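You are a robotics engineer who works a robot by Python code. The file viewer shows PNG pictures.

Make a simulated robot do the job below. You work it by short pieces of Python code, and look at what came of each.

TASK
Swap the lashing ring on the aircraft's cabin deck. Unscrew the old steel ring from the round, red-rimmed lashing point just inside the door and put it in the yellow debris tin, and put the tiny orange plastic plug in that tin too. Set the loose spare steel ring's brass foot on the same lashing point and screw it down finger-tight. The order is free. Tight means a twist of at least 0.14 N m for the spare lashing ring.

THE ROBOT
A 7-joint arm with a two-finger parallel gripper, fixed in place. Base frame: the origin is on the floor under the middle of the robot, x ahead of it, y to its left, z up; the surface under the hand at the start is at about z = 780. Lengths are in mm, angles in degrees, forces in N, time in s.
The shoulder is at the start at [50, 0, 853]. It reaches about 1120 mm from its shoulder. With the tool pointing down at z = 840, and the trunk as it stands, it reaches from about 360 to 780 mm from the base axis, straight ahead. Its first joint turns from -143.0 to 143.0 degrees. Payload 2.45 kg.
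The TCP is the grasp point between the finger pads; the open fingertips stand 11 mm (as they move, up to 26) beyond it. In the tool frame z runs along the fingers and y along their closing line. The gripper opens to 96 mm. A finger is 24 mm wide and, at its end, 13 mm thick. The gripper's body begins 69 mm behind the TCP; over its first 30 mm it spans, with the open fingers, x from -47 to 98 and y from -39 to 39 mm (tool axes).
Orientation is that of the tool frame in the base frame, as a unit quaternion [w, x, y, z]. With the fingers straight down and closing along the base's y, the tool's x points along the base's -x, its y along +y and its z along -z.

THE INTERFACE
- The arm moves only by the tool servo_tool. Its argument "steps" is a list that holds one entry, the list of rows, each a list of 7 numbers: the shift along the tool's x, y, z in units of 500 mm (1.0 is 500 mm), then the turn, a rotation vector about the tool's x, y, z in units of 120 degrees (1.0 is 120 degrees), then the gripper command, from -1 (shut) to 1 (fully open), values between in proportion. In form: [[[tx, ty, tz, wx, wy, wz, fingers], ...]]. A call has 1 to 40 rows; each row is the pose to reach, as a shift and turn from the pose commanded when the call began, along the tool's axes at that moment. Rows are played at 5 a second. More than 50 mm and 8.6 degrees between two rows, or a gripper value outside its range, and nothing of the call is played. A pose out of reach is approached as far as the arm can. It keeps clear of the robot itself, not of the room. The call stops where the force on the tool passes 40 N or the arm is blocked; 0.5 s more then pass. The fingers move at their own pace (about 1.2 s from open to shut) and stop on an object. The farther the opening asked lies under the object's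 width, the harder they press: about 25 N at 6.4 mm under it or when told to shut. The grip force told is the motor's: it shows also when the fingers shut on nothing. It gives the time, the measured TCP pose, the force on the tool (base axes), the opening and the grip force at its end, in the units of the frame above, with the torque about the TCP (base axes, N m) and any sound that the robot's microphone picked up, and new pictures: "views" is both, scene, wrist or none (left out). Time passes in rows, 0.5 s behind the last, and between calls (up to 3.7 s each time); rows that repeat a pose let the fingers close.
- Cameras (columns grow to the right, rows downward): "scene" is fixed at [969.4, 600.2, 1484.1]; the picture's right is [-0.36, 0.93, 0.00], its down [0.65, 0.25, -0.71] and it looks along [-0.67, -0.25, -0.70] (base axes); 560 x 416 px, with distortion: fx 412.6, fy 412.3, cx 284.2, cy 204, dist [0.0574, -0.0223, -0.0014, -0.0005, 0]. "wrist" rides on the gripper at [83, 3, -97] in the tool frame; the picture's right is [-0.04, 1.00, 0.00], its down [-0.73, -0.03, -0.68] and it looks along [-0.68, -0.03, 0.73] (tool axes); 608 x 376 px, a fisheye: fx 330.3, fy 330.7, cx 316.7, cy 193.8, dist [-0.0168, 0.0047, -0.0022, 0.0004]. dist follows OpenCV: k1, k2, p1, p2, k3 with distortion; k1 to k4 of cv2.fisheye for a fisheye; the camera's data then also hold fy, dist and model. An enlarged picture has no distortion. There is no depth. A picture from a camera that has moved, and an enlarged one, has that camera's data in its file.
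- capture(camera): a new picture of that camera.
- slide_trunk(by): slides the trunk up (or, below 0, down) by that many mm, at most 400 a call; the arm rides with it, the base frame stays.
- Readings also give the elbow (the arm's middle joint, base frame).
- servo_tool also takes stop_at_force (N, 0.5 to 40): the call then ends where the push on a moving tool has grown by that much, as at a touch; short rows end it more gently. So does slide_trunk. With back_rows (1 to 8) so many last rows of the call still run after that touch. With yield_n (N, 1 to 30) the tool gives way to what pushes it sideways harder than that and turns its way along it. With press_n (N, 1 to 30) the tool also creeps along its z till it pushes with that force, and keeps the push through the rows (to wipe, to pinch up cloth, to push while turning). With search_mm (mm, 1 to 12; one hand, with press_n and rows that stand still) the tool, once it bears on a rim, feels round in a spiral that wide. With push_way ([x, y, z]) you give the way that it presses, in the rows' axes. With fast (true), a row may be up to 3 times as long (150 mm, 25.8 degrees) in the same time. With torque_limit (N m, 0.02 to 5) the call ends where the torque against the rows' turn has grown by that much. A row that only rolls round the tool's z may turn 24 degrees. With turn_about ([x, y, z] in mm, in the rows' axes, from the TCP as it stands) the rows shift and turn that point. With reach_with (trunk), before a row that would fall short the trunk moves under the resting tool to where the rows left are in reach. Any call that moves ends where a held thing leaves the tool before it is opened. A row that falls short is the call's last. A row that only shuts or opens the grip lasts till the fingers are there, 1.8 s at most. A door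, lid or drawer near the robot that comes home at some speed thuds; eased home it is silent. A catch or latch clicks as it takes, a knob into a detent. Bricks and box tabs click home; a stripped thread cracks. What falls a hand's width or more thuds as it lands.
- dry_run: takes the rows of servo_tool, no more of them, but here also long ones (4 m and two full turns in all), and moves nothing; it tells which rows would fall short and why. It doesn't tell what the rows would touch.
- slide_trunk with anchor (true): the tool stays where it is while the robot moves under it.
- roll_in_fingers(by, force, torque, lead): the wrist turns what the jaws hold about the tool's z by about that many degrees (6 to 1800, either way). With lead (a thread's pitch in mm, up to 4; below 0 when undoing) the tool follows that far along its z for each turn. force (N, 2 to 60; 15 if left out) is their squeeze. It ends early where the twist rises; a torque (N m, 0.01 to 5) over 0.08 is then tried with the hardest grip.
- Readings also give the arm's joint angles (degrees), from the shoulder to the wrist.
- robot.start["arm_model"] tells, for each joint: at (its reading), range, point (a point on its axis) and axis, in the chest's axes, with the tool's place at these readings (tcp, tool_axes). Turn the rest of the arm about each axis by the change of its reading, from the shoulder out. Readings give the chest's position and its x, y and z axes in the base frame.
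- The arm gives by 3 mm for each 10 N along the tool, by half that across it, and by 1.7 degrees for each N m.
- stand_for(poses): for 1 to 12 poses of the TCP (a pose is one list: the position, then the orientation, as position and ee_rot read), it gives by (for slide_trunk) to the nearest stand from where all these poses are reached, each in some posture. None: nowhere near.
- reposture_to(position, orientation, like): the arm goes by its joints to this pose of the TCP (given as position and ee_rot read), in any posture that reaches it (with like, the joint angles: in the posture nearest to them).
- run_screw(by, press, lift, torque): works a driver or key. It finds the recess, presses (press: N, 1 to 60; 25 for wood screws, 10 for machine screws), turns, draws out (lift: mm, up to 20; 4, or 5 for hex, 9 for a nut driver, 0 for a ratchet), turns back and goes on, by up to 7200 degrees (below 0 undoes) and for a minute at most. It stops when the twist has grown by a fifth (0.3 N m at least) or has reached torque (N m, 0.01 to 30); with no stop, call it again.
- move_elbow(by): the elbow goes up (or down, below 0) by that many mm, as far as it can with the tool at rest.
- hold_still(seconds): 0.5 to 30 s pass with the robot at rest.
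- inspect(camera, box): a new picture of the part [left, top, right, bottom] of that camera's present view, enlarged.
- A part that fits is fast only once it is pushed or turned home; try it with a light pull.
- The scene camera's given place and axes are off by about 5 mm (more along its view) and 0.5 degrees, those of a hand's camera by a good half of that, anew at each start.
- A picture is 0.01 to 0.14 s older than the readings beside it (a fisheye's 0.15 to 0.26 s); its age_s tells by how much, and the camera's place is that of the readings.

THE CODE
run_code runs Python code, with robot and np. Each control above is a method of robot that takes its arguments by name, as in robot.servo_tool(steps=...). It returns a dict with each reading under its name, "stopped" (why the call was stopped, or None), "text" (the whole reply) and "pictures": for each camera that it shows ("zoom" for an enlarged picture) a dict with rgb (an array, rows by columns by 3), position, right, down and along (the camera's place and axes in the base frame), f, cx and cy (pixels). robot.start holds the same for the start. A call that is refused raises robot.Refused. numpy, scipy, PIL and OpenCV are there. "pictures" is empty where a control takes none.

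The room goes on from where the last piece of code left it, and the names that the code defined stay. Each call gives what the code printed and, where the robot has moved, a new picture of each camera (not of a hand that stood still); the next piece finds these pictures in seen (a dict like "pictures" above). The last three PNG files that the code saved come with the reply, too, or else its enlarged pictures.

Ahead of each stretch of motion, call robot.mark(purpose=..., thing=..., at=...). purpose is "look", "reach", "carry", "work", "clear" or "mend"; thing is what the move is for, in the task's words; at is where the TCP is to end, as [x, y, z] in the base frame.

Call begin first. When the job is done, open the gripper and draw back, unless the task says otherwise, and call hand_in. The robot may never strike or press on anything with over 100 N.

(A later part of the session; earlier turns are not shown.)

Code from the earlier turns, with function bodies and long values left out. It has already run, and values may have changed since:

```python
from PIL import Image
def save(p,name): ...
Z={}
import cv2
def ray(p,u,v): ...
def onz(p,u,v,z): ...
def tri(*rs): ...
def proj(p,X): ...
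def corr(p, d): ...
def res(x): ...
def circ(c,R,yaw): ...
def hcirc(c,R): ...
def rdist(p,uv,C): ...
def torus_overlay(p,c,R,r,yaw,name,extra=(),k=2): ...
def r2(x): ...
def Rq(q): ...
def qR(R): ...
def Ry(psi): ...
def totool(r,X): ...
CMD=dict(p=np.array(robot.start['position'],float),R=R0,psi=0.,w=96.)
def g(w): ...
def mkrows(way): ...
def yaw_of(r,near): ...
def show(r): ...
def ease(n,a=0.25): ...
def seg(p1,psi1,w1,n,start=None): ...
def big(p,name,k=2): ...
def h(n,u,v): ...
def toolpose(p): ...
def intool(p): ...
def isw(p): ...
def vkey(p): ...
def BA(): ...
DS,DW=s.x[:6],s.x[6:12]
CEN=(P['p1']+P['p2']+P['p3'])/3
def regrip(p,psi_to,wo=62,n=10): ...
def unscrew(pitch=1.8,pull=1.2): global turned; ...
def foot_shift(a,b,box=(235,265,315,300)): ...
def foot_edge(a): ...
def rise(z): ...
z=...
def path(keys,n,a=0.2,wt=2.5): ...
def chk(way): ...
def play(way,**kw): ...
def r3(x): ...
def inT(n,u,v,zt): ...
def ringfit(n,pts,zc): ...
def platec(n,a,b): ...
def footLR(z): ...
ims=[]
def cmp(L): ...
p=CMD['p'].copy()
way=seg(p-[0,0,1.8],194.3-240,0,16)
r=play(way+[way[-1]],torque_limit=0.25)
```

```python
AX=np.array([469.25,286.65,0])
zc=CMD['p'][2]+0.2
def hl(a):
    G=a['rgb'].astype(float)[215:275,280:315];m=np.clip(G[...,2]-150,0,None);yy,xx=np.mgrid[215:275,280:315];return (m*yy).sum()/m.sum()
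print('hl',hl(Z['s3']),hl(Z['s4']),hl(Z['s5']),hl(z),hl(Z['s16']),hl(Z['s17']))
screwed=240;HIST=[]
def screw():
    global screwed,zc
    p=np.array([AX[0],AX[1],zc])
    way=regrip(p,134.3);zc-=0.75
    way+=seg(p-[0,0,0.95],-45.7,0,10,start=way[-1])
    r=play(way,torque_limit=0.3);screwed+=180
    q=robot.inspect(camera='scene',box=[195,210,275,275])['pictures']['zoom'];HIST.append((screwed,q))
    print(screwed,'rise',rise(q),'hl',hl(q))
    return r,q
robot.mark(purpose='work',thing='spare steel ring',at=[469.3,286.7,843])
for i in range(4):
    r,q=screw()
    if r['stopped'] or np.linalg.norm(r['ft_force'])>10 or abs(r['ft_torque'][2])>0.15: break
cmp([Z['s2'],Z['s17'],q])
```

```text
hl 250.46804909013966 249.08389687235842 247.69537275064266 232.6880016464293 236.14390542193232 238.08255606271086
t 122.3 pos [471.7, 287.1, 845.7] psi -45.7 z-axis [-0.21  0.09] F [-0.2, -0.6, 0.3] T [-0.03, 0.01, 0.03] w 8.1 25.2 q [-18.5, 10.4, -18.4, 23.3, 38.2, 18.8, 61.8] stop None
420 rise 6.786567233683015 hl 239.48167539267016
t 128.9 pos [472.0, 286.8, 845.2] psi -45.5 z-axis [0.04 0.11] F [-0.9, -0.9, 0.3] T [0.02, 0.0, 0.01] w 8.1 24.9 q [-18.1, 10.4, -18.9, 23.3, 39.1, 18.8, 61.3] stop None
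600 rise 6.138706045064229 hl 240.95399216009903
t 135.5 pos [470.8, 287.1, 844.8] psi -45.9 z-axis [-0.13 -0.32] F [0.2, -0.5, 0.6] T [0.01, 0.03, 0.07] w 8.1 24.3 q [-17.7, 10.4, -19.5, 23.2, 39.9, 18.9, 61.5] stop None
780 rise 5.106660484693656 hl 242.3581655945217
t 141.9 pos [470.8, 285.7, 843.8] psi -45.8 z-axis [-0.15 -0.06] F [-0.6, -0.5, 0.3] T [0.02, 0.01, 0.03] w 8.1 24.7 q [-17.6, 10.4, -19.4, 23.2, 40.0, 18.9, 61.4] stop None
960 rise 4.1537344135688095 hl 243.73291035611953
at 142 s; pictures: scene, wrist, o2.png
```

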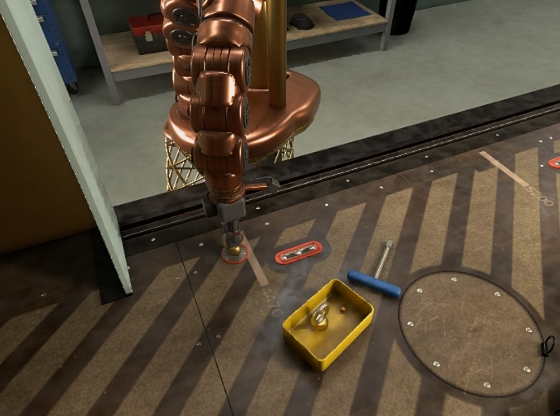

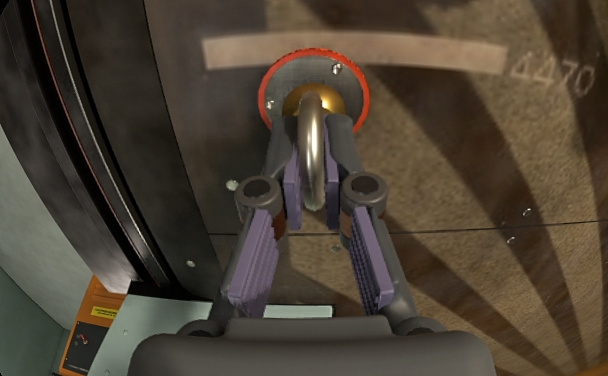

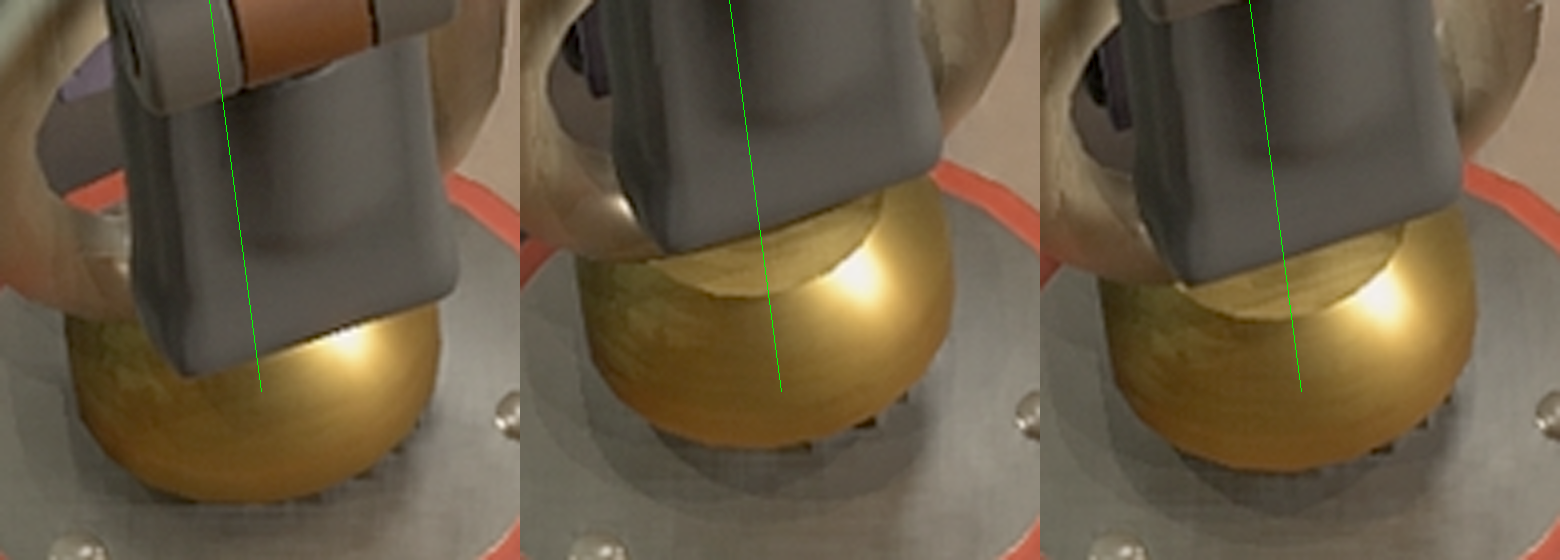

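```python
robot.mark(purpose='work',thing='spare steel ring',at=[469.3,286.7,839.5])
for i in range(5):
    r,q=screw()
    if r['stopped'] or np.linalg.norm(r['ft_force'])>10 or abs(r['ft_torque'][2])>0.15: break
cmp([Z['s2'],Z['s3'],q]);print('remaining',(252.33-hl(q))/1.4*180)
```

```text
t 148.4 pos [470.2, 286.8, 843.7] psi -45.9 z-axis [0.04 0.11] F [0.4, -0.3, 1.1] T [-0.04, 0.0, -0.06] w 8.1 24.7 q [-17.6, 10.5, -19.5, 23.3, 40.5, 18.7, 60.9] stop None
1140 rise 3.5040130942740406 hl 245.15061728395062
t 154.8 pos [470.1, 285.9, 843.7] psi -45.9 z-axis [-0.11  0.04] F [0.5, -1.2, 0.9] T [-0.02, -0.01, 0.07] w 8.1 24.6 q [-17.7, 10.5, -19.4, 23.3, 40.1, 18.7, 61.2] stop None
1320 rise 3.0765099340913804 hl 246.6493588396048
t 161.4 pos [470.0, 286.3, 841.6] psi -45.6 z-axis [ 0.06 -0.15] F [-0.7, -1.5, -0.1] T [0.01, -0.02, -0.06] w 8.1 24.7 q [-17.7, 10.4, -19.5, 23.3, 40.2, 18.8, 61.1] stop None
1500 rise 1.6514844557708703 hl 248.0699579831933
t 168.4 pos [470.6, 285.3, 841.8] psi -45.8 z-axis [-0.04 -0.11] F [0.2, -0.1, 3.6] T [0.08, -0.02, -0.02] w 8.1 24.4 q [-17.5, 10.4, -19.6, 23.3, 40.3, 18.8, 61.1] stop None
1680 rise 0.9702993709917488 hl 249.41436236070987
t 175.0 pos [469.5, 285.2, 839.5] psi -45.9 z-axis [-0.11  0.04] F [0.8, -0.5, 4.2] T [0.0, -0.01, 0.03] w 8.1 24.7 q [-16.6, 10.4, -20.6, 23.2, 42.3, 19.0, 60.4] stop None
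1860 rise 0.3439243460556165 hl 250.85539925527513
remaining 189.5915243217705
at 175 s; pictures: scene, wrist, o2.png
```

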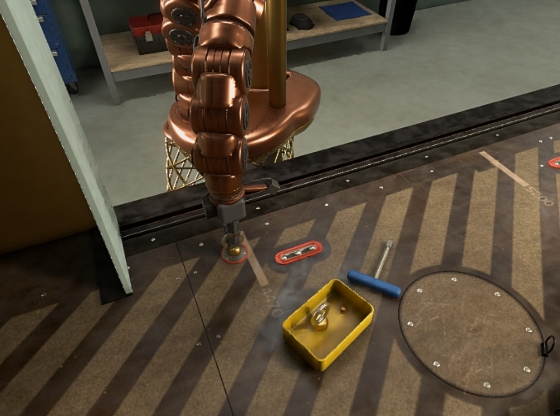

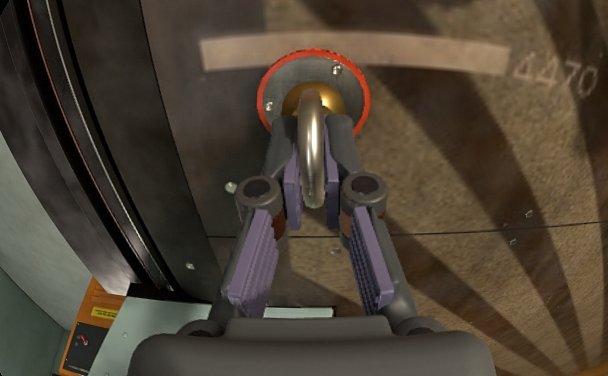

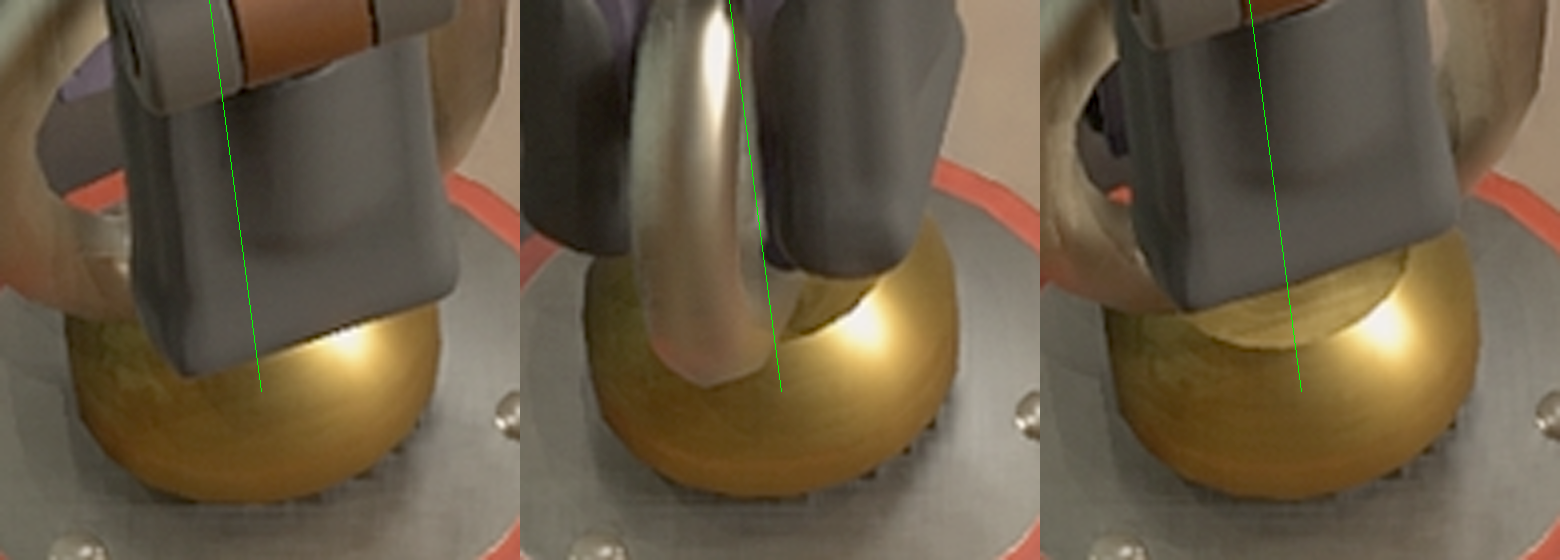

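```python
robot.mark(purpose='work',thing='spare steel ring',at=[469.3,286.7,839])
p=np.array([AX[0],AX[1],zc+0.2]);print(p)
way=regrip(p,134.3)
way+=seg(p-[0,0,0.55],4.3,0,8,start=way[-1])
r=play(way,torque_limit=0.2)
if not r['stopped'] and abs(r['ft_torque'][2])<0.13:
    p=CMD['p'].copy()
    way=[(p-[0,0,1.5*a/360],4.3-a,0) for a in np.r_[np.arange(5,21,5),np.arange(23,110,2.5)]][:40]
    r=play(way,torque_limit=0.2)
q=robot.inspect(camera='scene',box=[195,210,275,275])['pictures']['zoom'];print(hl(q),rise(q));cmp([Z['old'] if 0 else Z['s2'],Z['s3'],q])
```

```text
[469.25 286.65 839.85]
t 181.6 pos [470.4, 287.6, 838.0] psi 4.0 z-axis [-0.11 -0.12] F [-1.1, -2.4, 0.4] T [-0.04, 0.02, 0.05] w 8.1 24.6 q [-22.2, 11.0, -14.5, 23.8, 30.7, 17.6, 15.1] stop None
t: 187.2
position: [470.3, 287.5, 837.8]
ee_rot: [-0.001, 0.431, 0.902, 0.0]
ft_force: [-0.6, -1.1, 0.5]
ft_torque: [0.04, 0.01, -0.03]
gripper_width: 8.1
gripper_force: 24.4
joint angles: [-16.5, 10.4, -20.8, 23.2, 42.8, 19.0, 65.3]
elbow: [301.3, 242.0, 1243.7]
joints allow a turn about the tool's z of: [110.0, -280.0]
trunk travel left (down, up): [-512.0, 128.0]
chest position: [0.1, -0.1, 937.1]
chest axes: [[1.0, 0.0, 0.0], [0.0, 1.0, -0.0002], [0.0, 0.0002, 1.0]]
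stopped in row 19: the torque grew by the amount asked; the commanded pose is now the measured one
t 187.2 pos [470.3, 287.5, 837.8] psi -51.1 z-axis [-0.1   0.05] F [-0.6, -1.1, 0.5] T [0.04, 0.01, -0.03] w 8.1 24.4 q [-16.5, 10.4, -20.8, 23.2, 42.8, 19.0, 65.3] stop stopped in row 19: the torque grew by the amount asked; the commanded pose is now the measured one
252.46637788778878 0.032818744258080304
at 187 s; pictures: scene, wrist, o2.png
```

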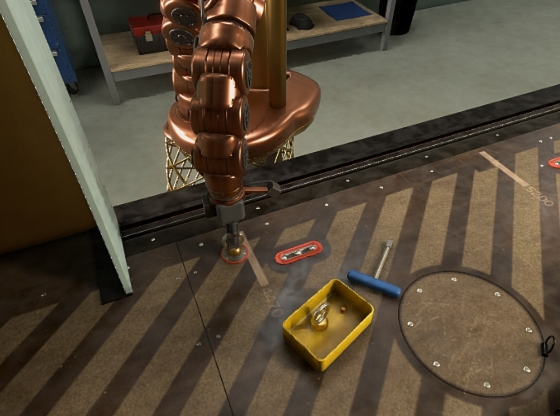

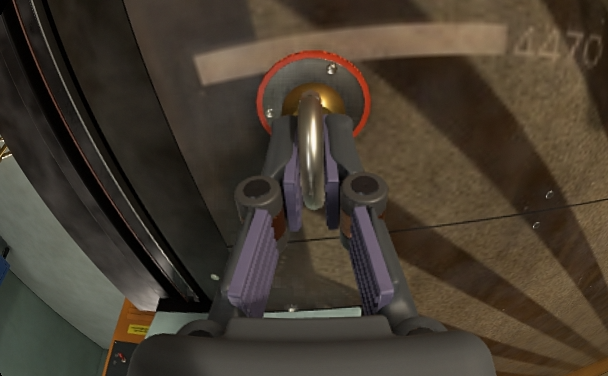

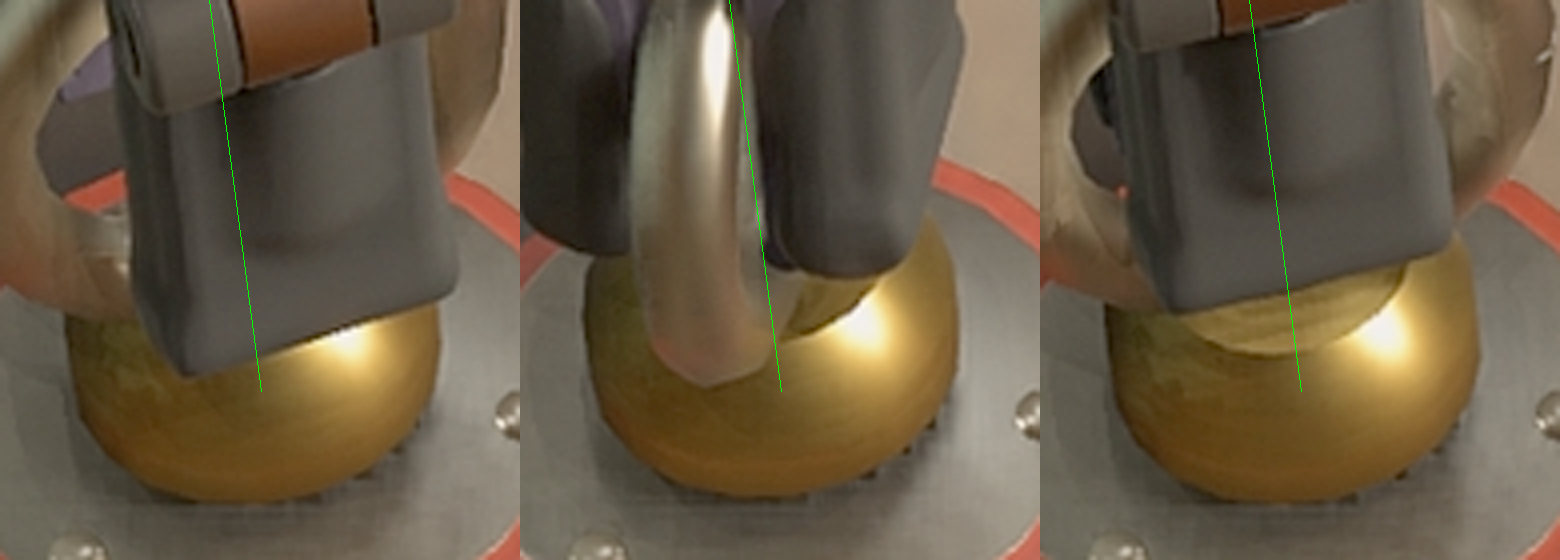

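```python
robot.mark(purpose='work',thing='spare steel ring',at=[469.3,286.7,838.2])
p=CMD['p'].copy();ps0=CMD['psi']
r=play([(p,ps0-0.75,0),(p,ps0-1.5,0)],torque_limit=0.4)
print(r['text'])
print([robot.hold_still(seconds=0.5)['ft_torque'] for i in range(2)])
```

```text
t 187.8 pos [470.3, 287.5, 837.8] psi -51.8 z-axis [-0.1   0.05] F [-1.5, -0.8, 0.3] T [-0.01, 0.0, 0.23] w 8.1 25.2 q [-16.4, 10.4, -20.8, 23.2, 42.9, 19.0, 66.1] stop None
t: 187.8
position: [470.3, 287.5, 837.8]
ee_rot: [-0.001, 0.437, 0.9, 0.0]
ft_force: [-1.5, -0.8, 0.3]
ft_torque: [-0.01, 0.0, 0.23]
gripper_width: 8.1
gripper_force: 25.2
joint angles: [-16.4, 10.4, -20.8, 23.2, 42.9, 19.0, 66.1]
elbow: [301.3, 242.0, 1243.7]
joints allow a turn about the tool's z of: [110.0, -280.0]
trunk travel left (down, up): [-512.0, 128.0]
chest position: [0.1, -0.2, 937.1]
chest axes: [[1.0, 0.0, 0.0], [0.0, 1.0, -0.0002], [0.0, 0.0002, 1.0]]
[[0.01, -0.02, 0.24], [0.01, 0.04, 0.27]]
at 189 s; pictures: scene, wrist
```

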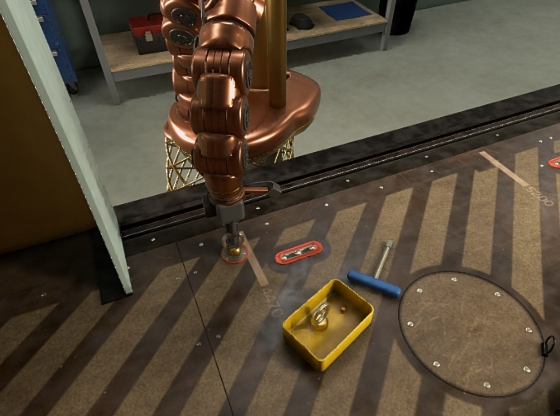

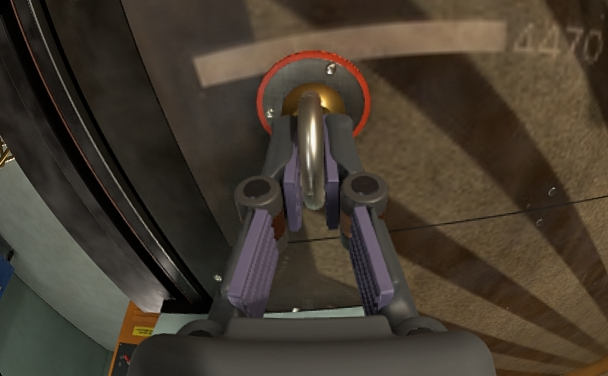

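```python
robot.mark(purpose='clear',thing='spare steel ring',at=[469.3,286.7,965])
p=CMD['p'].copy();ps0=CMD['psi']
r=play([(p,ps0,30)]+seg([p[0],p[1],965],ps0,96,6,start=(p,ps0,30)))
print(r['text'])
a=robot.inspect(camera='scene',box=[195,210,275,275])['pictures']['zoom'];print(hl(a),rise(a))
b=robot.inspect(camera='scene',box=[265,230,425,380])['pictures']['zoom']
big(a,'o1.png');big(b,'o2.png')
Image.fromarray(np.hstack([Z['tin']['rgb'],b['rgb']]).astype(np.uint8)).save('o3.png')
```

```text
t 191.1 pos [470.8, 286.2, 966.5] psi -52.5 z-axis [-0.26 -0.  ] F [-0.2, 0.0, 0.5] T [0.0, -0.03, 0.0] w 95.9 0.1 q [-10.6, 7.2, -20.6, 19.4, 38.7, 26.1, 71.2] stop None
t: 191.1
position: [470.8, 286.2, 966.5]
ee_rot: [-0.002, 0.442, 0.897, -0.001]
ft_force: [-0.2, 0.0, 0.5]
ft_torque: [0.0, -0.03, 0.0]
gripper_width: 95.9
gripper_force: 0.1
joint angles: [-10.6, 7.2, -20.6, 19.4, 38.7, 26.1, 71.2]
elbow: [268.8, 214.9, 1308.9]
joints allow a turn about the tool's z of: [100.0, -270.0]
trunk travel left (down, up): [-512.0, 128.0]
chest position: [0.1, -0.1, 937.1]
chest axes: [[1.0, 0.0001, -0.0001], [-0.0001, 1.0, -0.0002], [0.0001, 0.0002, 1.0]]
252.45406070549632 0.01802855270193993
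at 191 s; pictures: scene, wrist, o1.png, o2.png, o3.png
```

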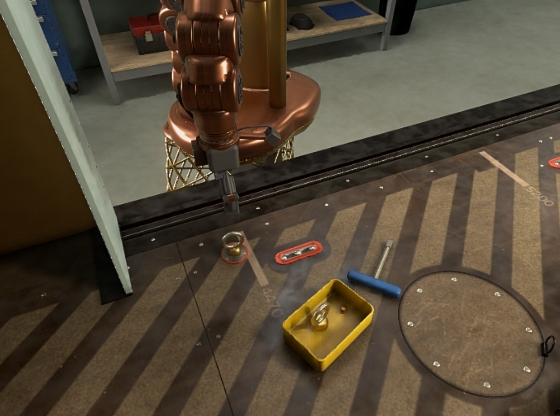

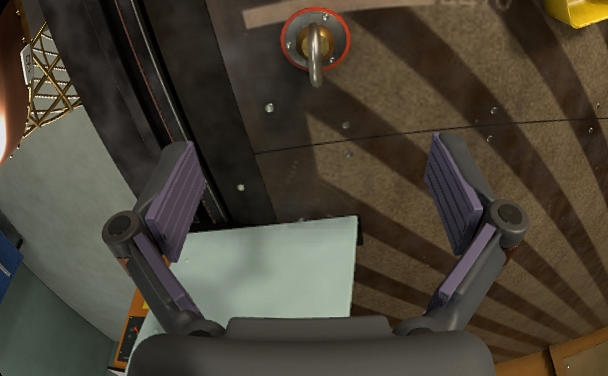

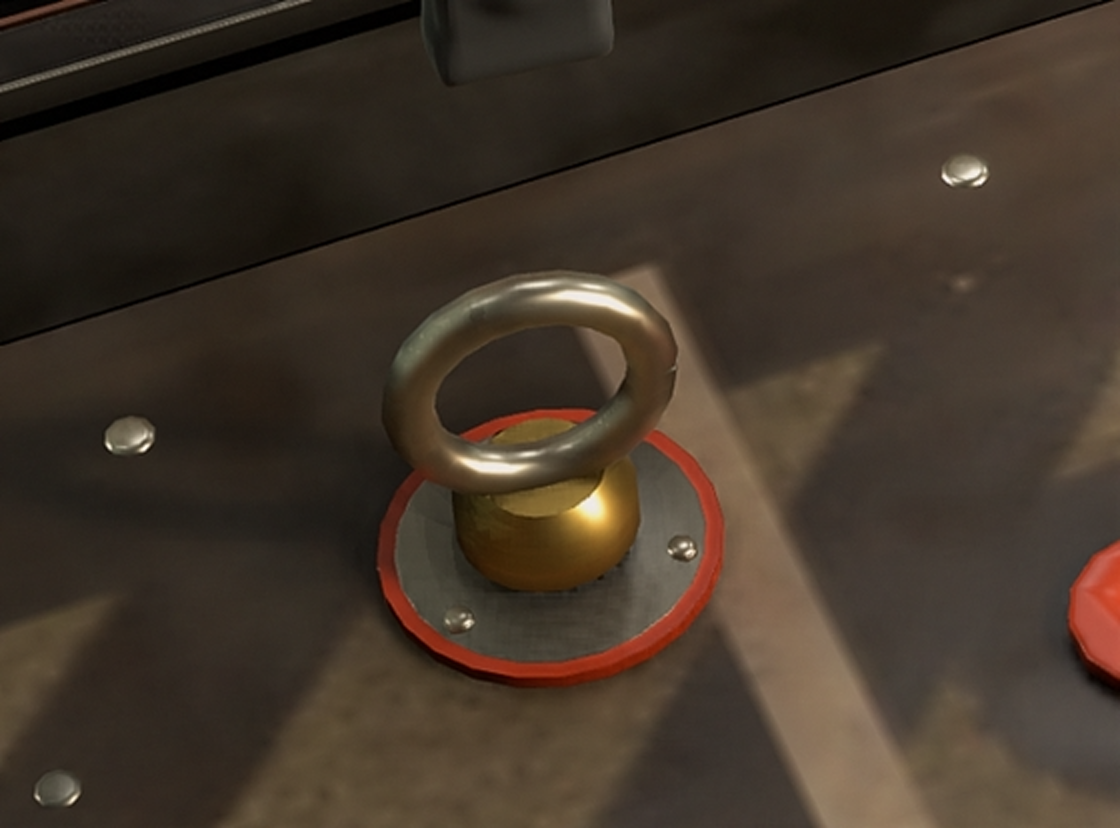

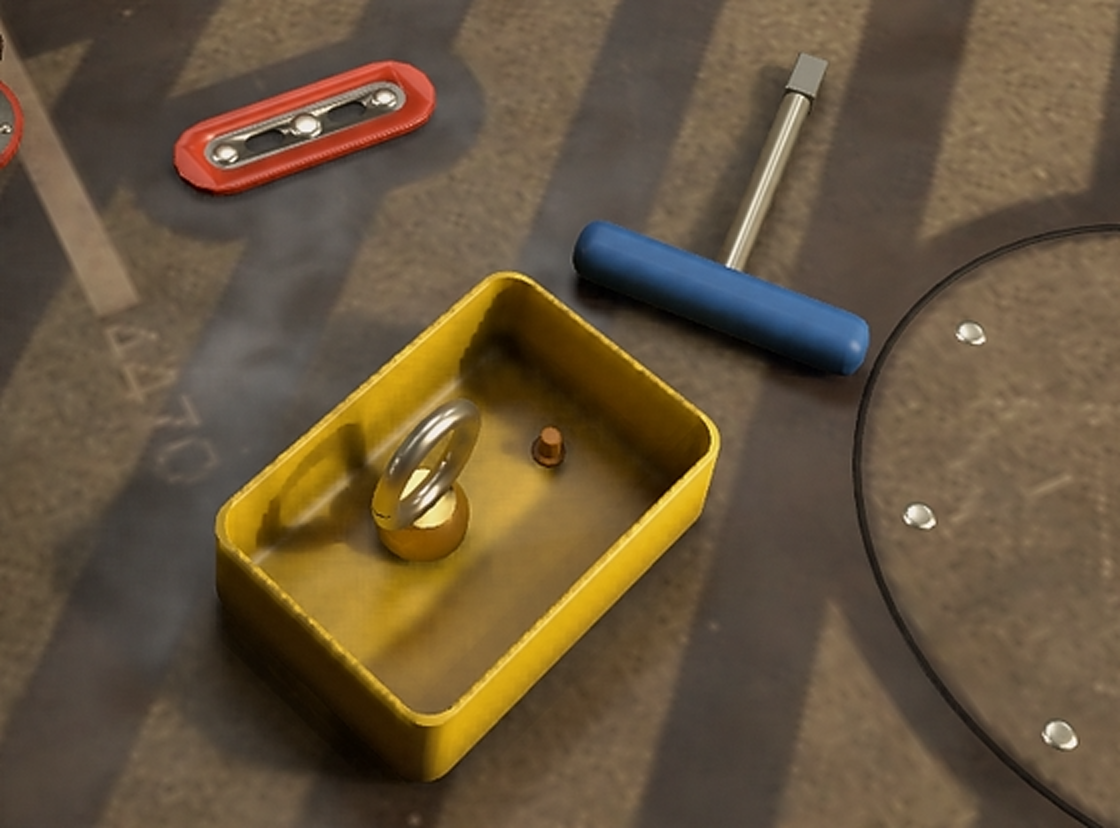

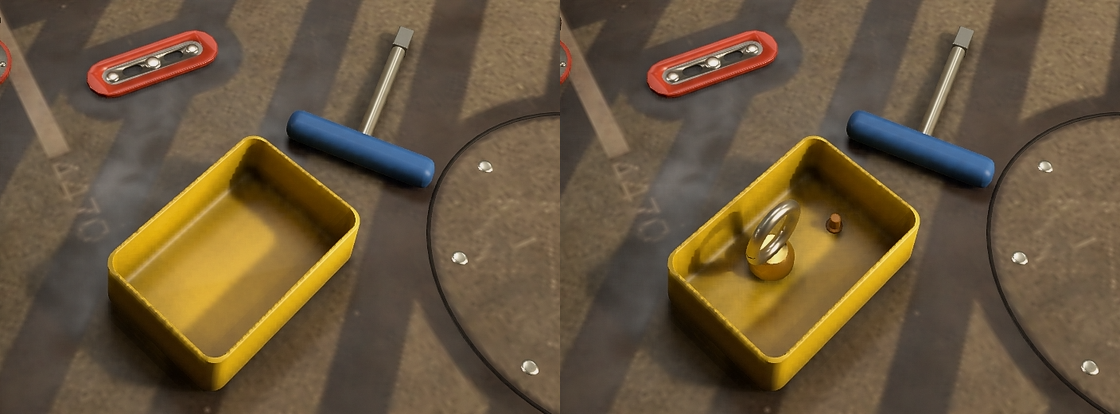

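Request:
hand_in()

```text
Handed in.
```

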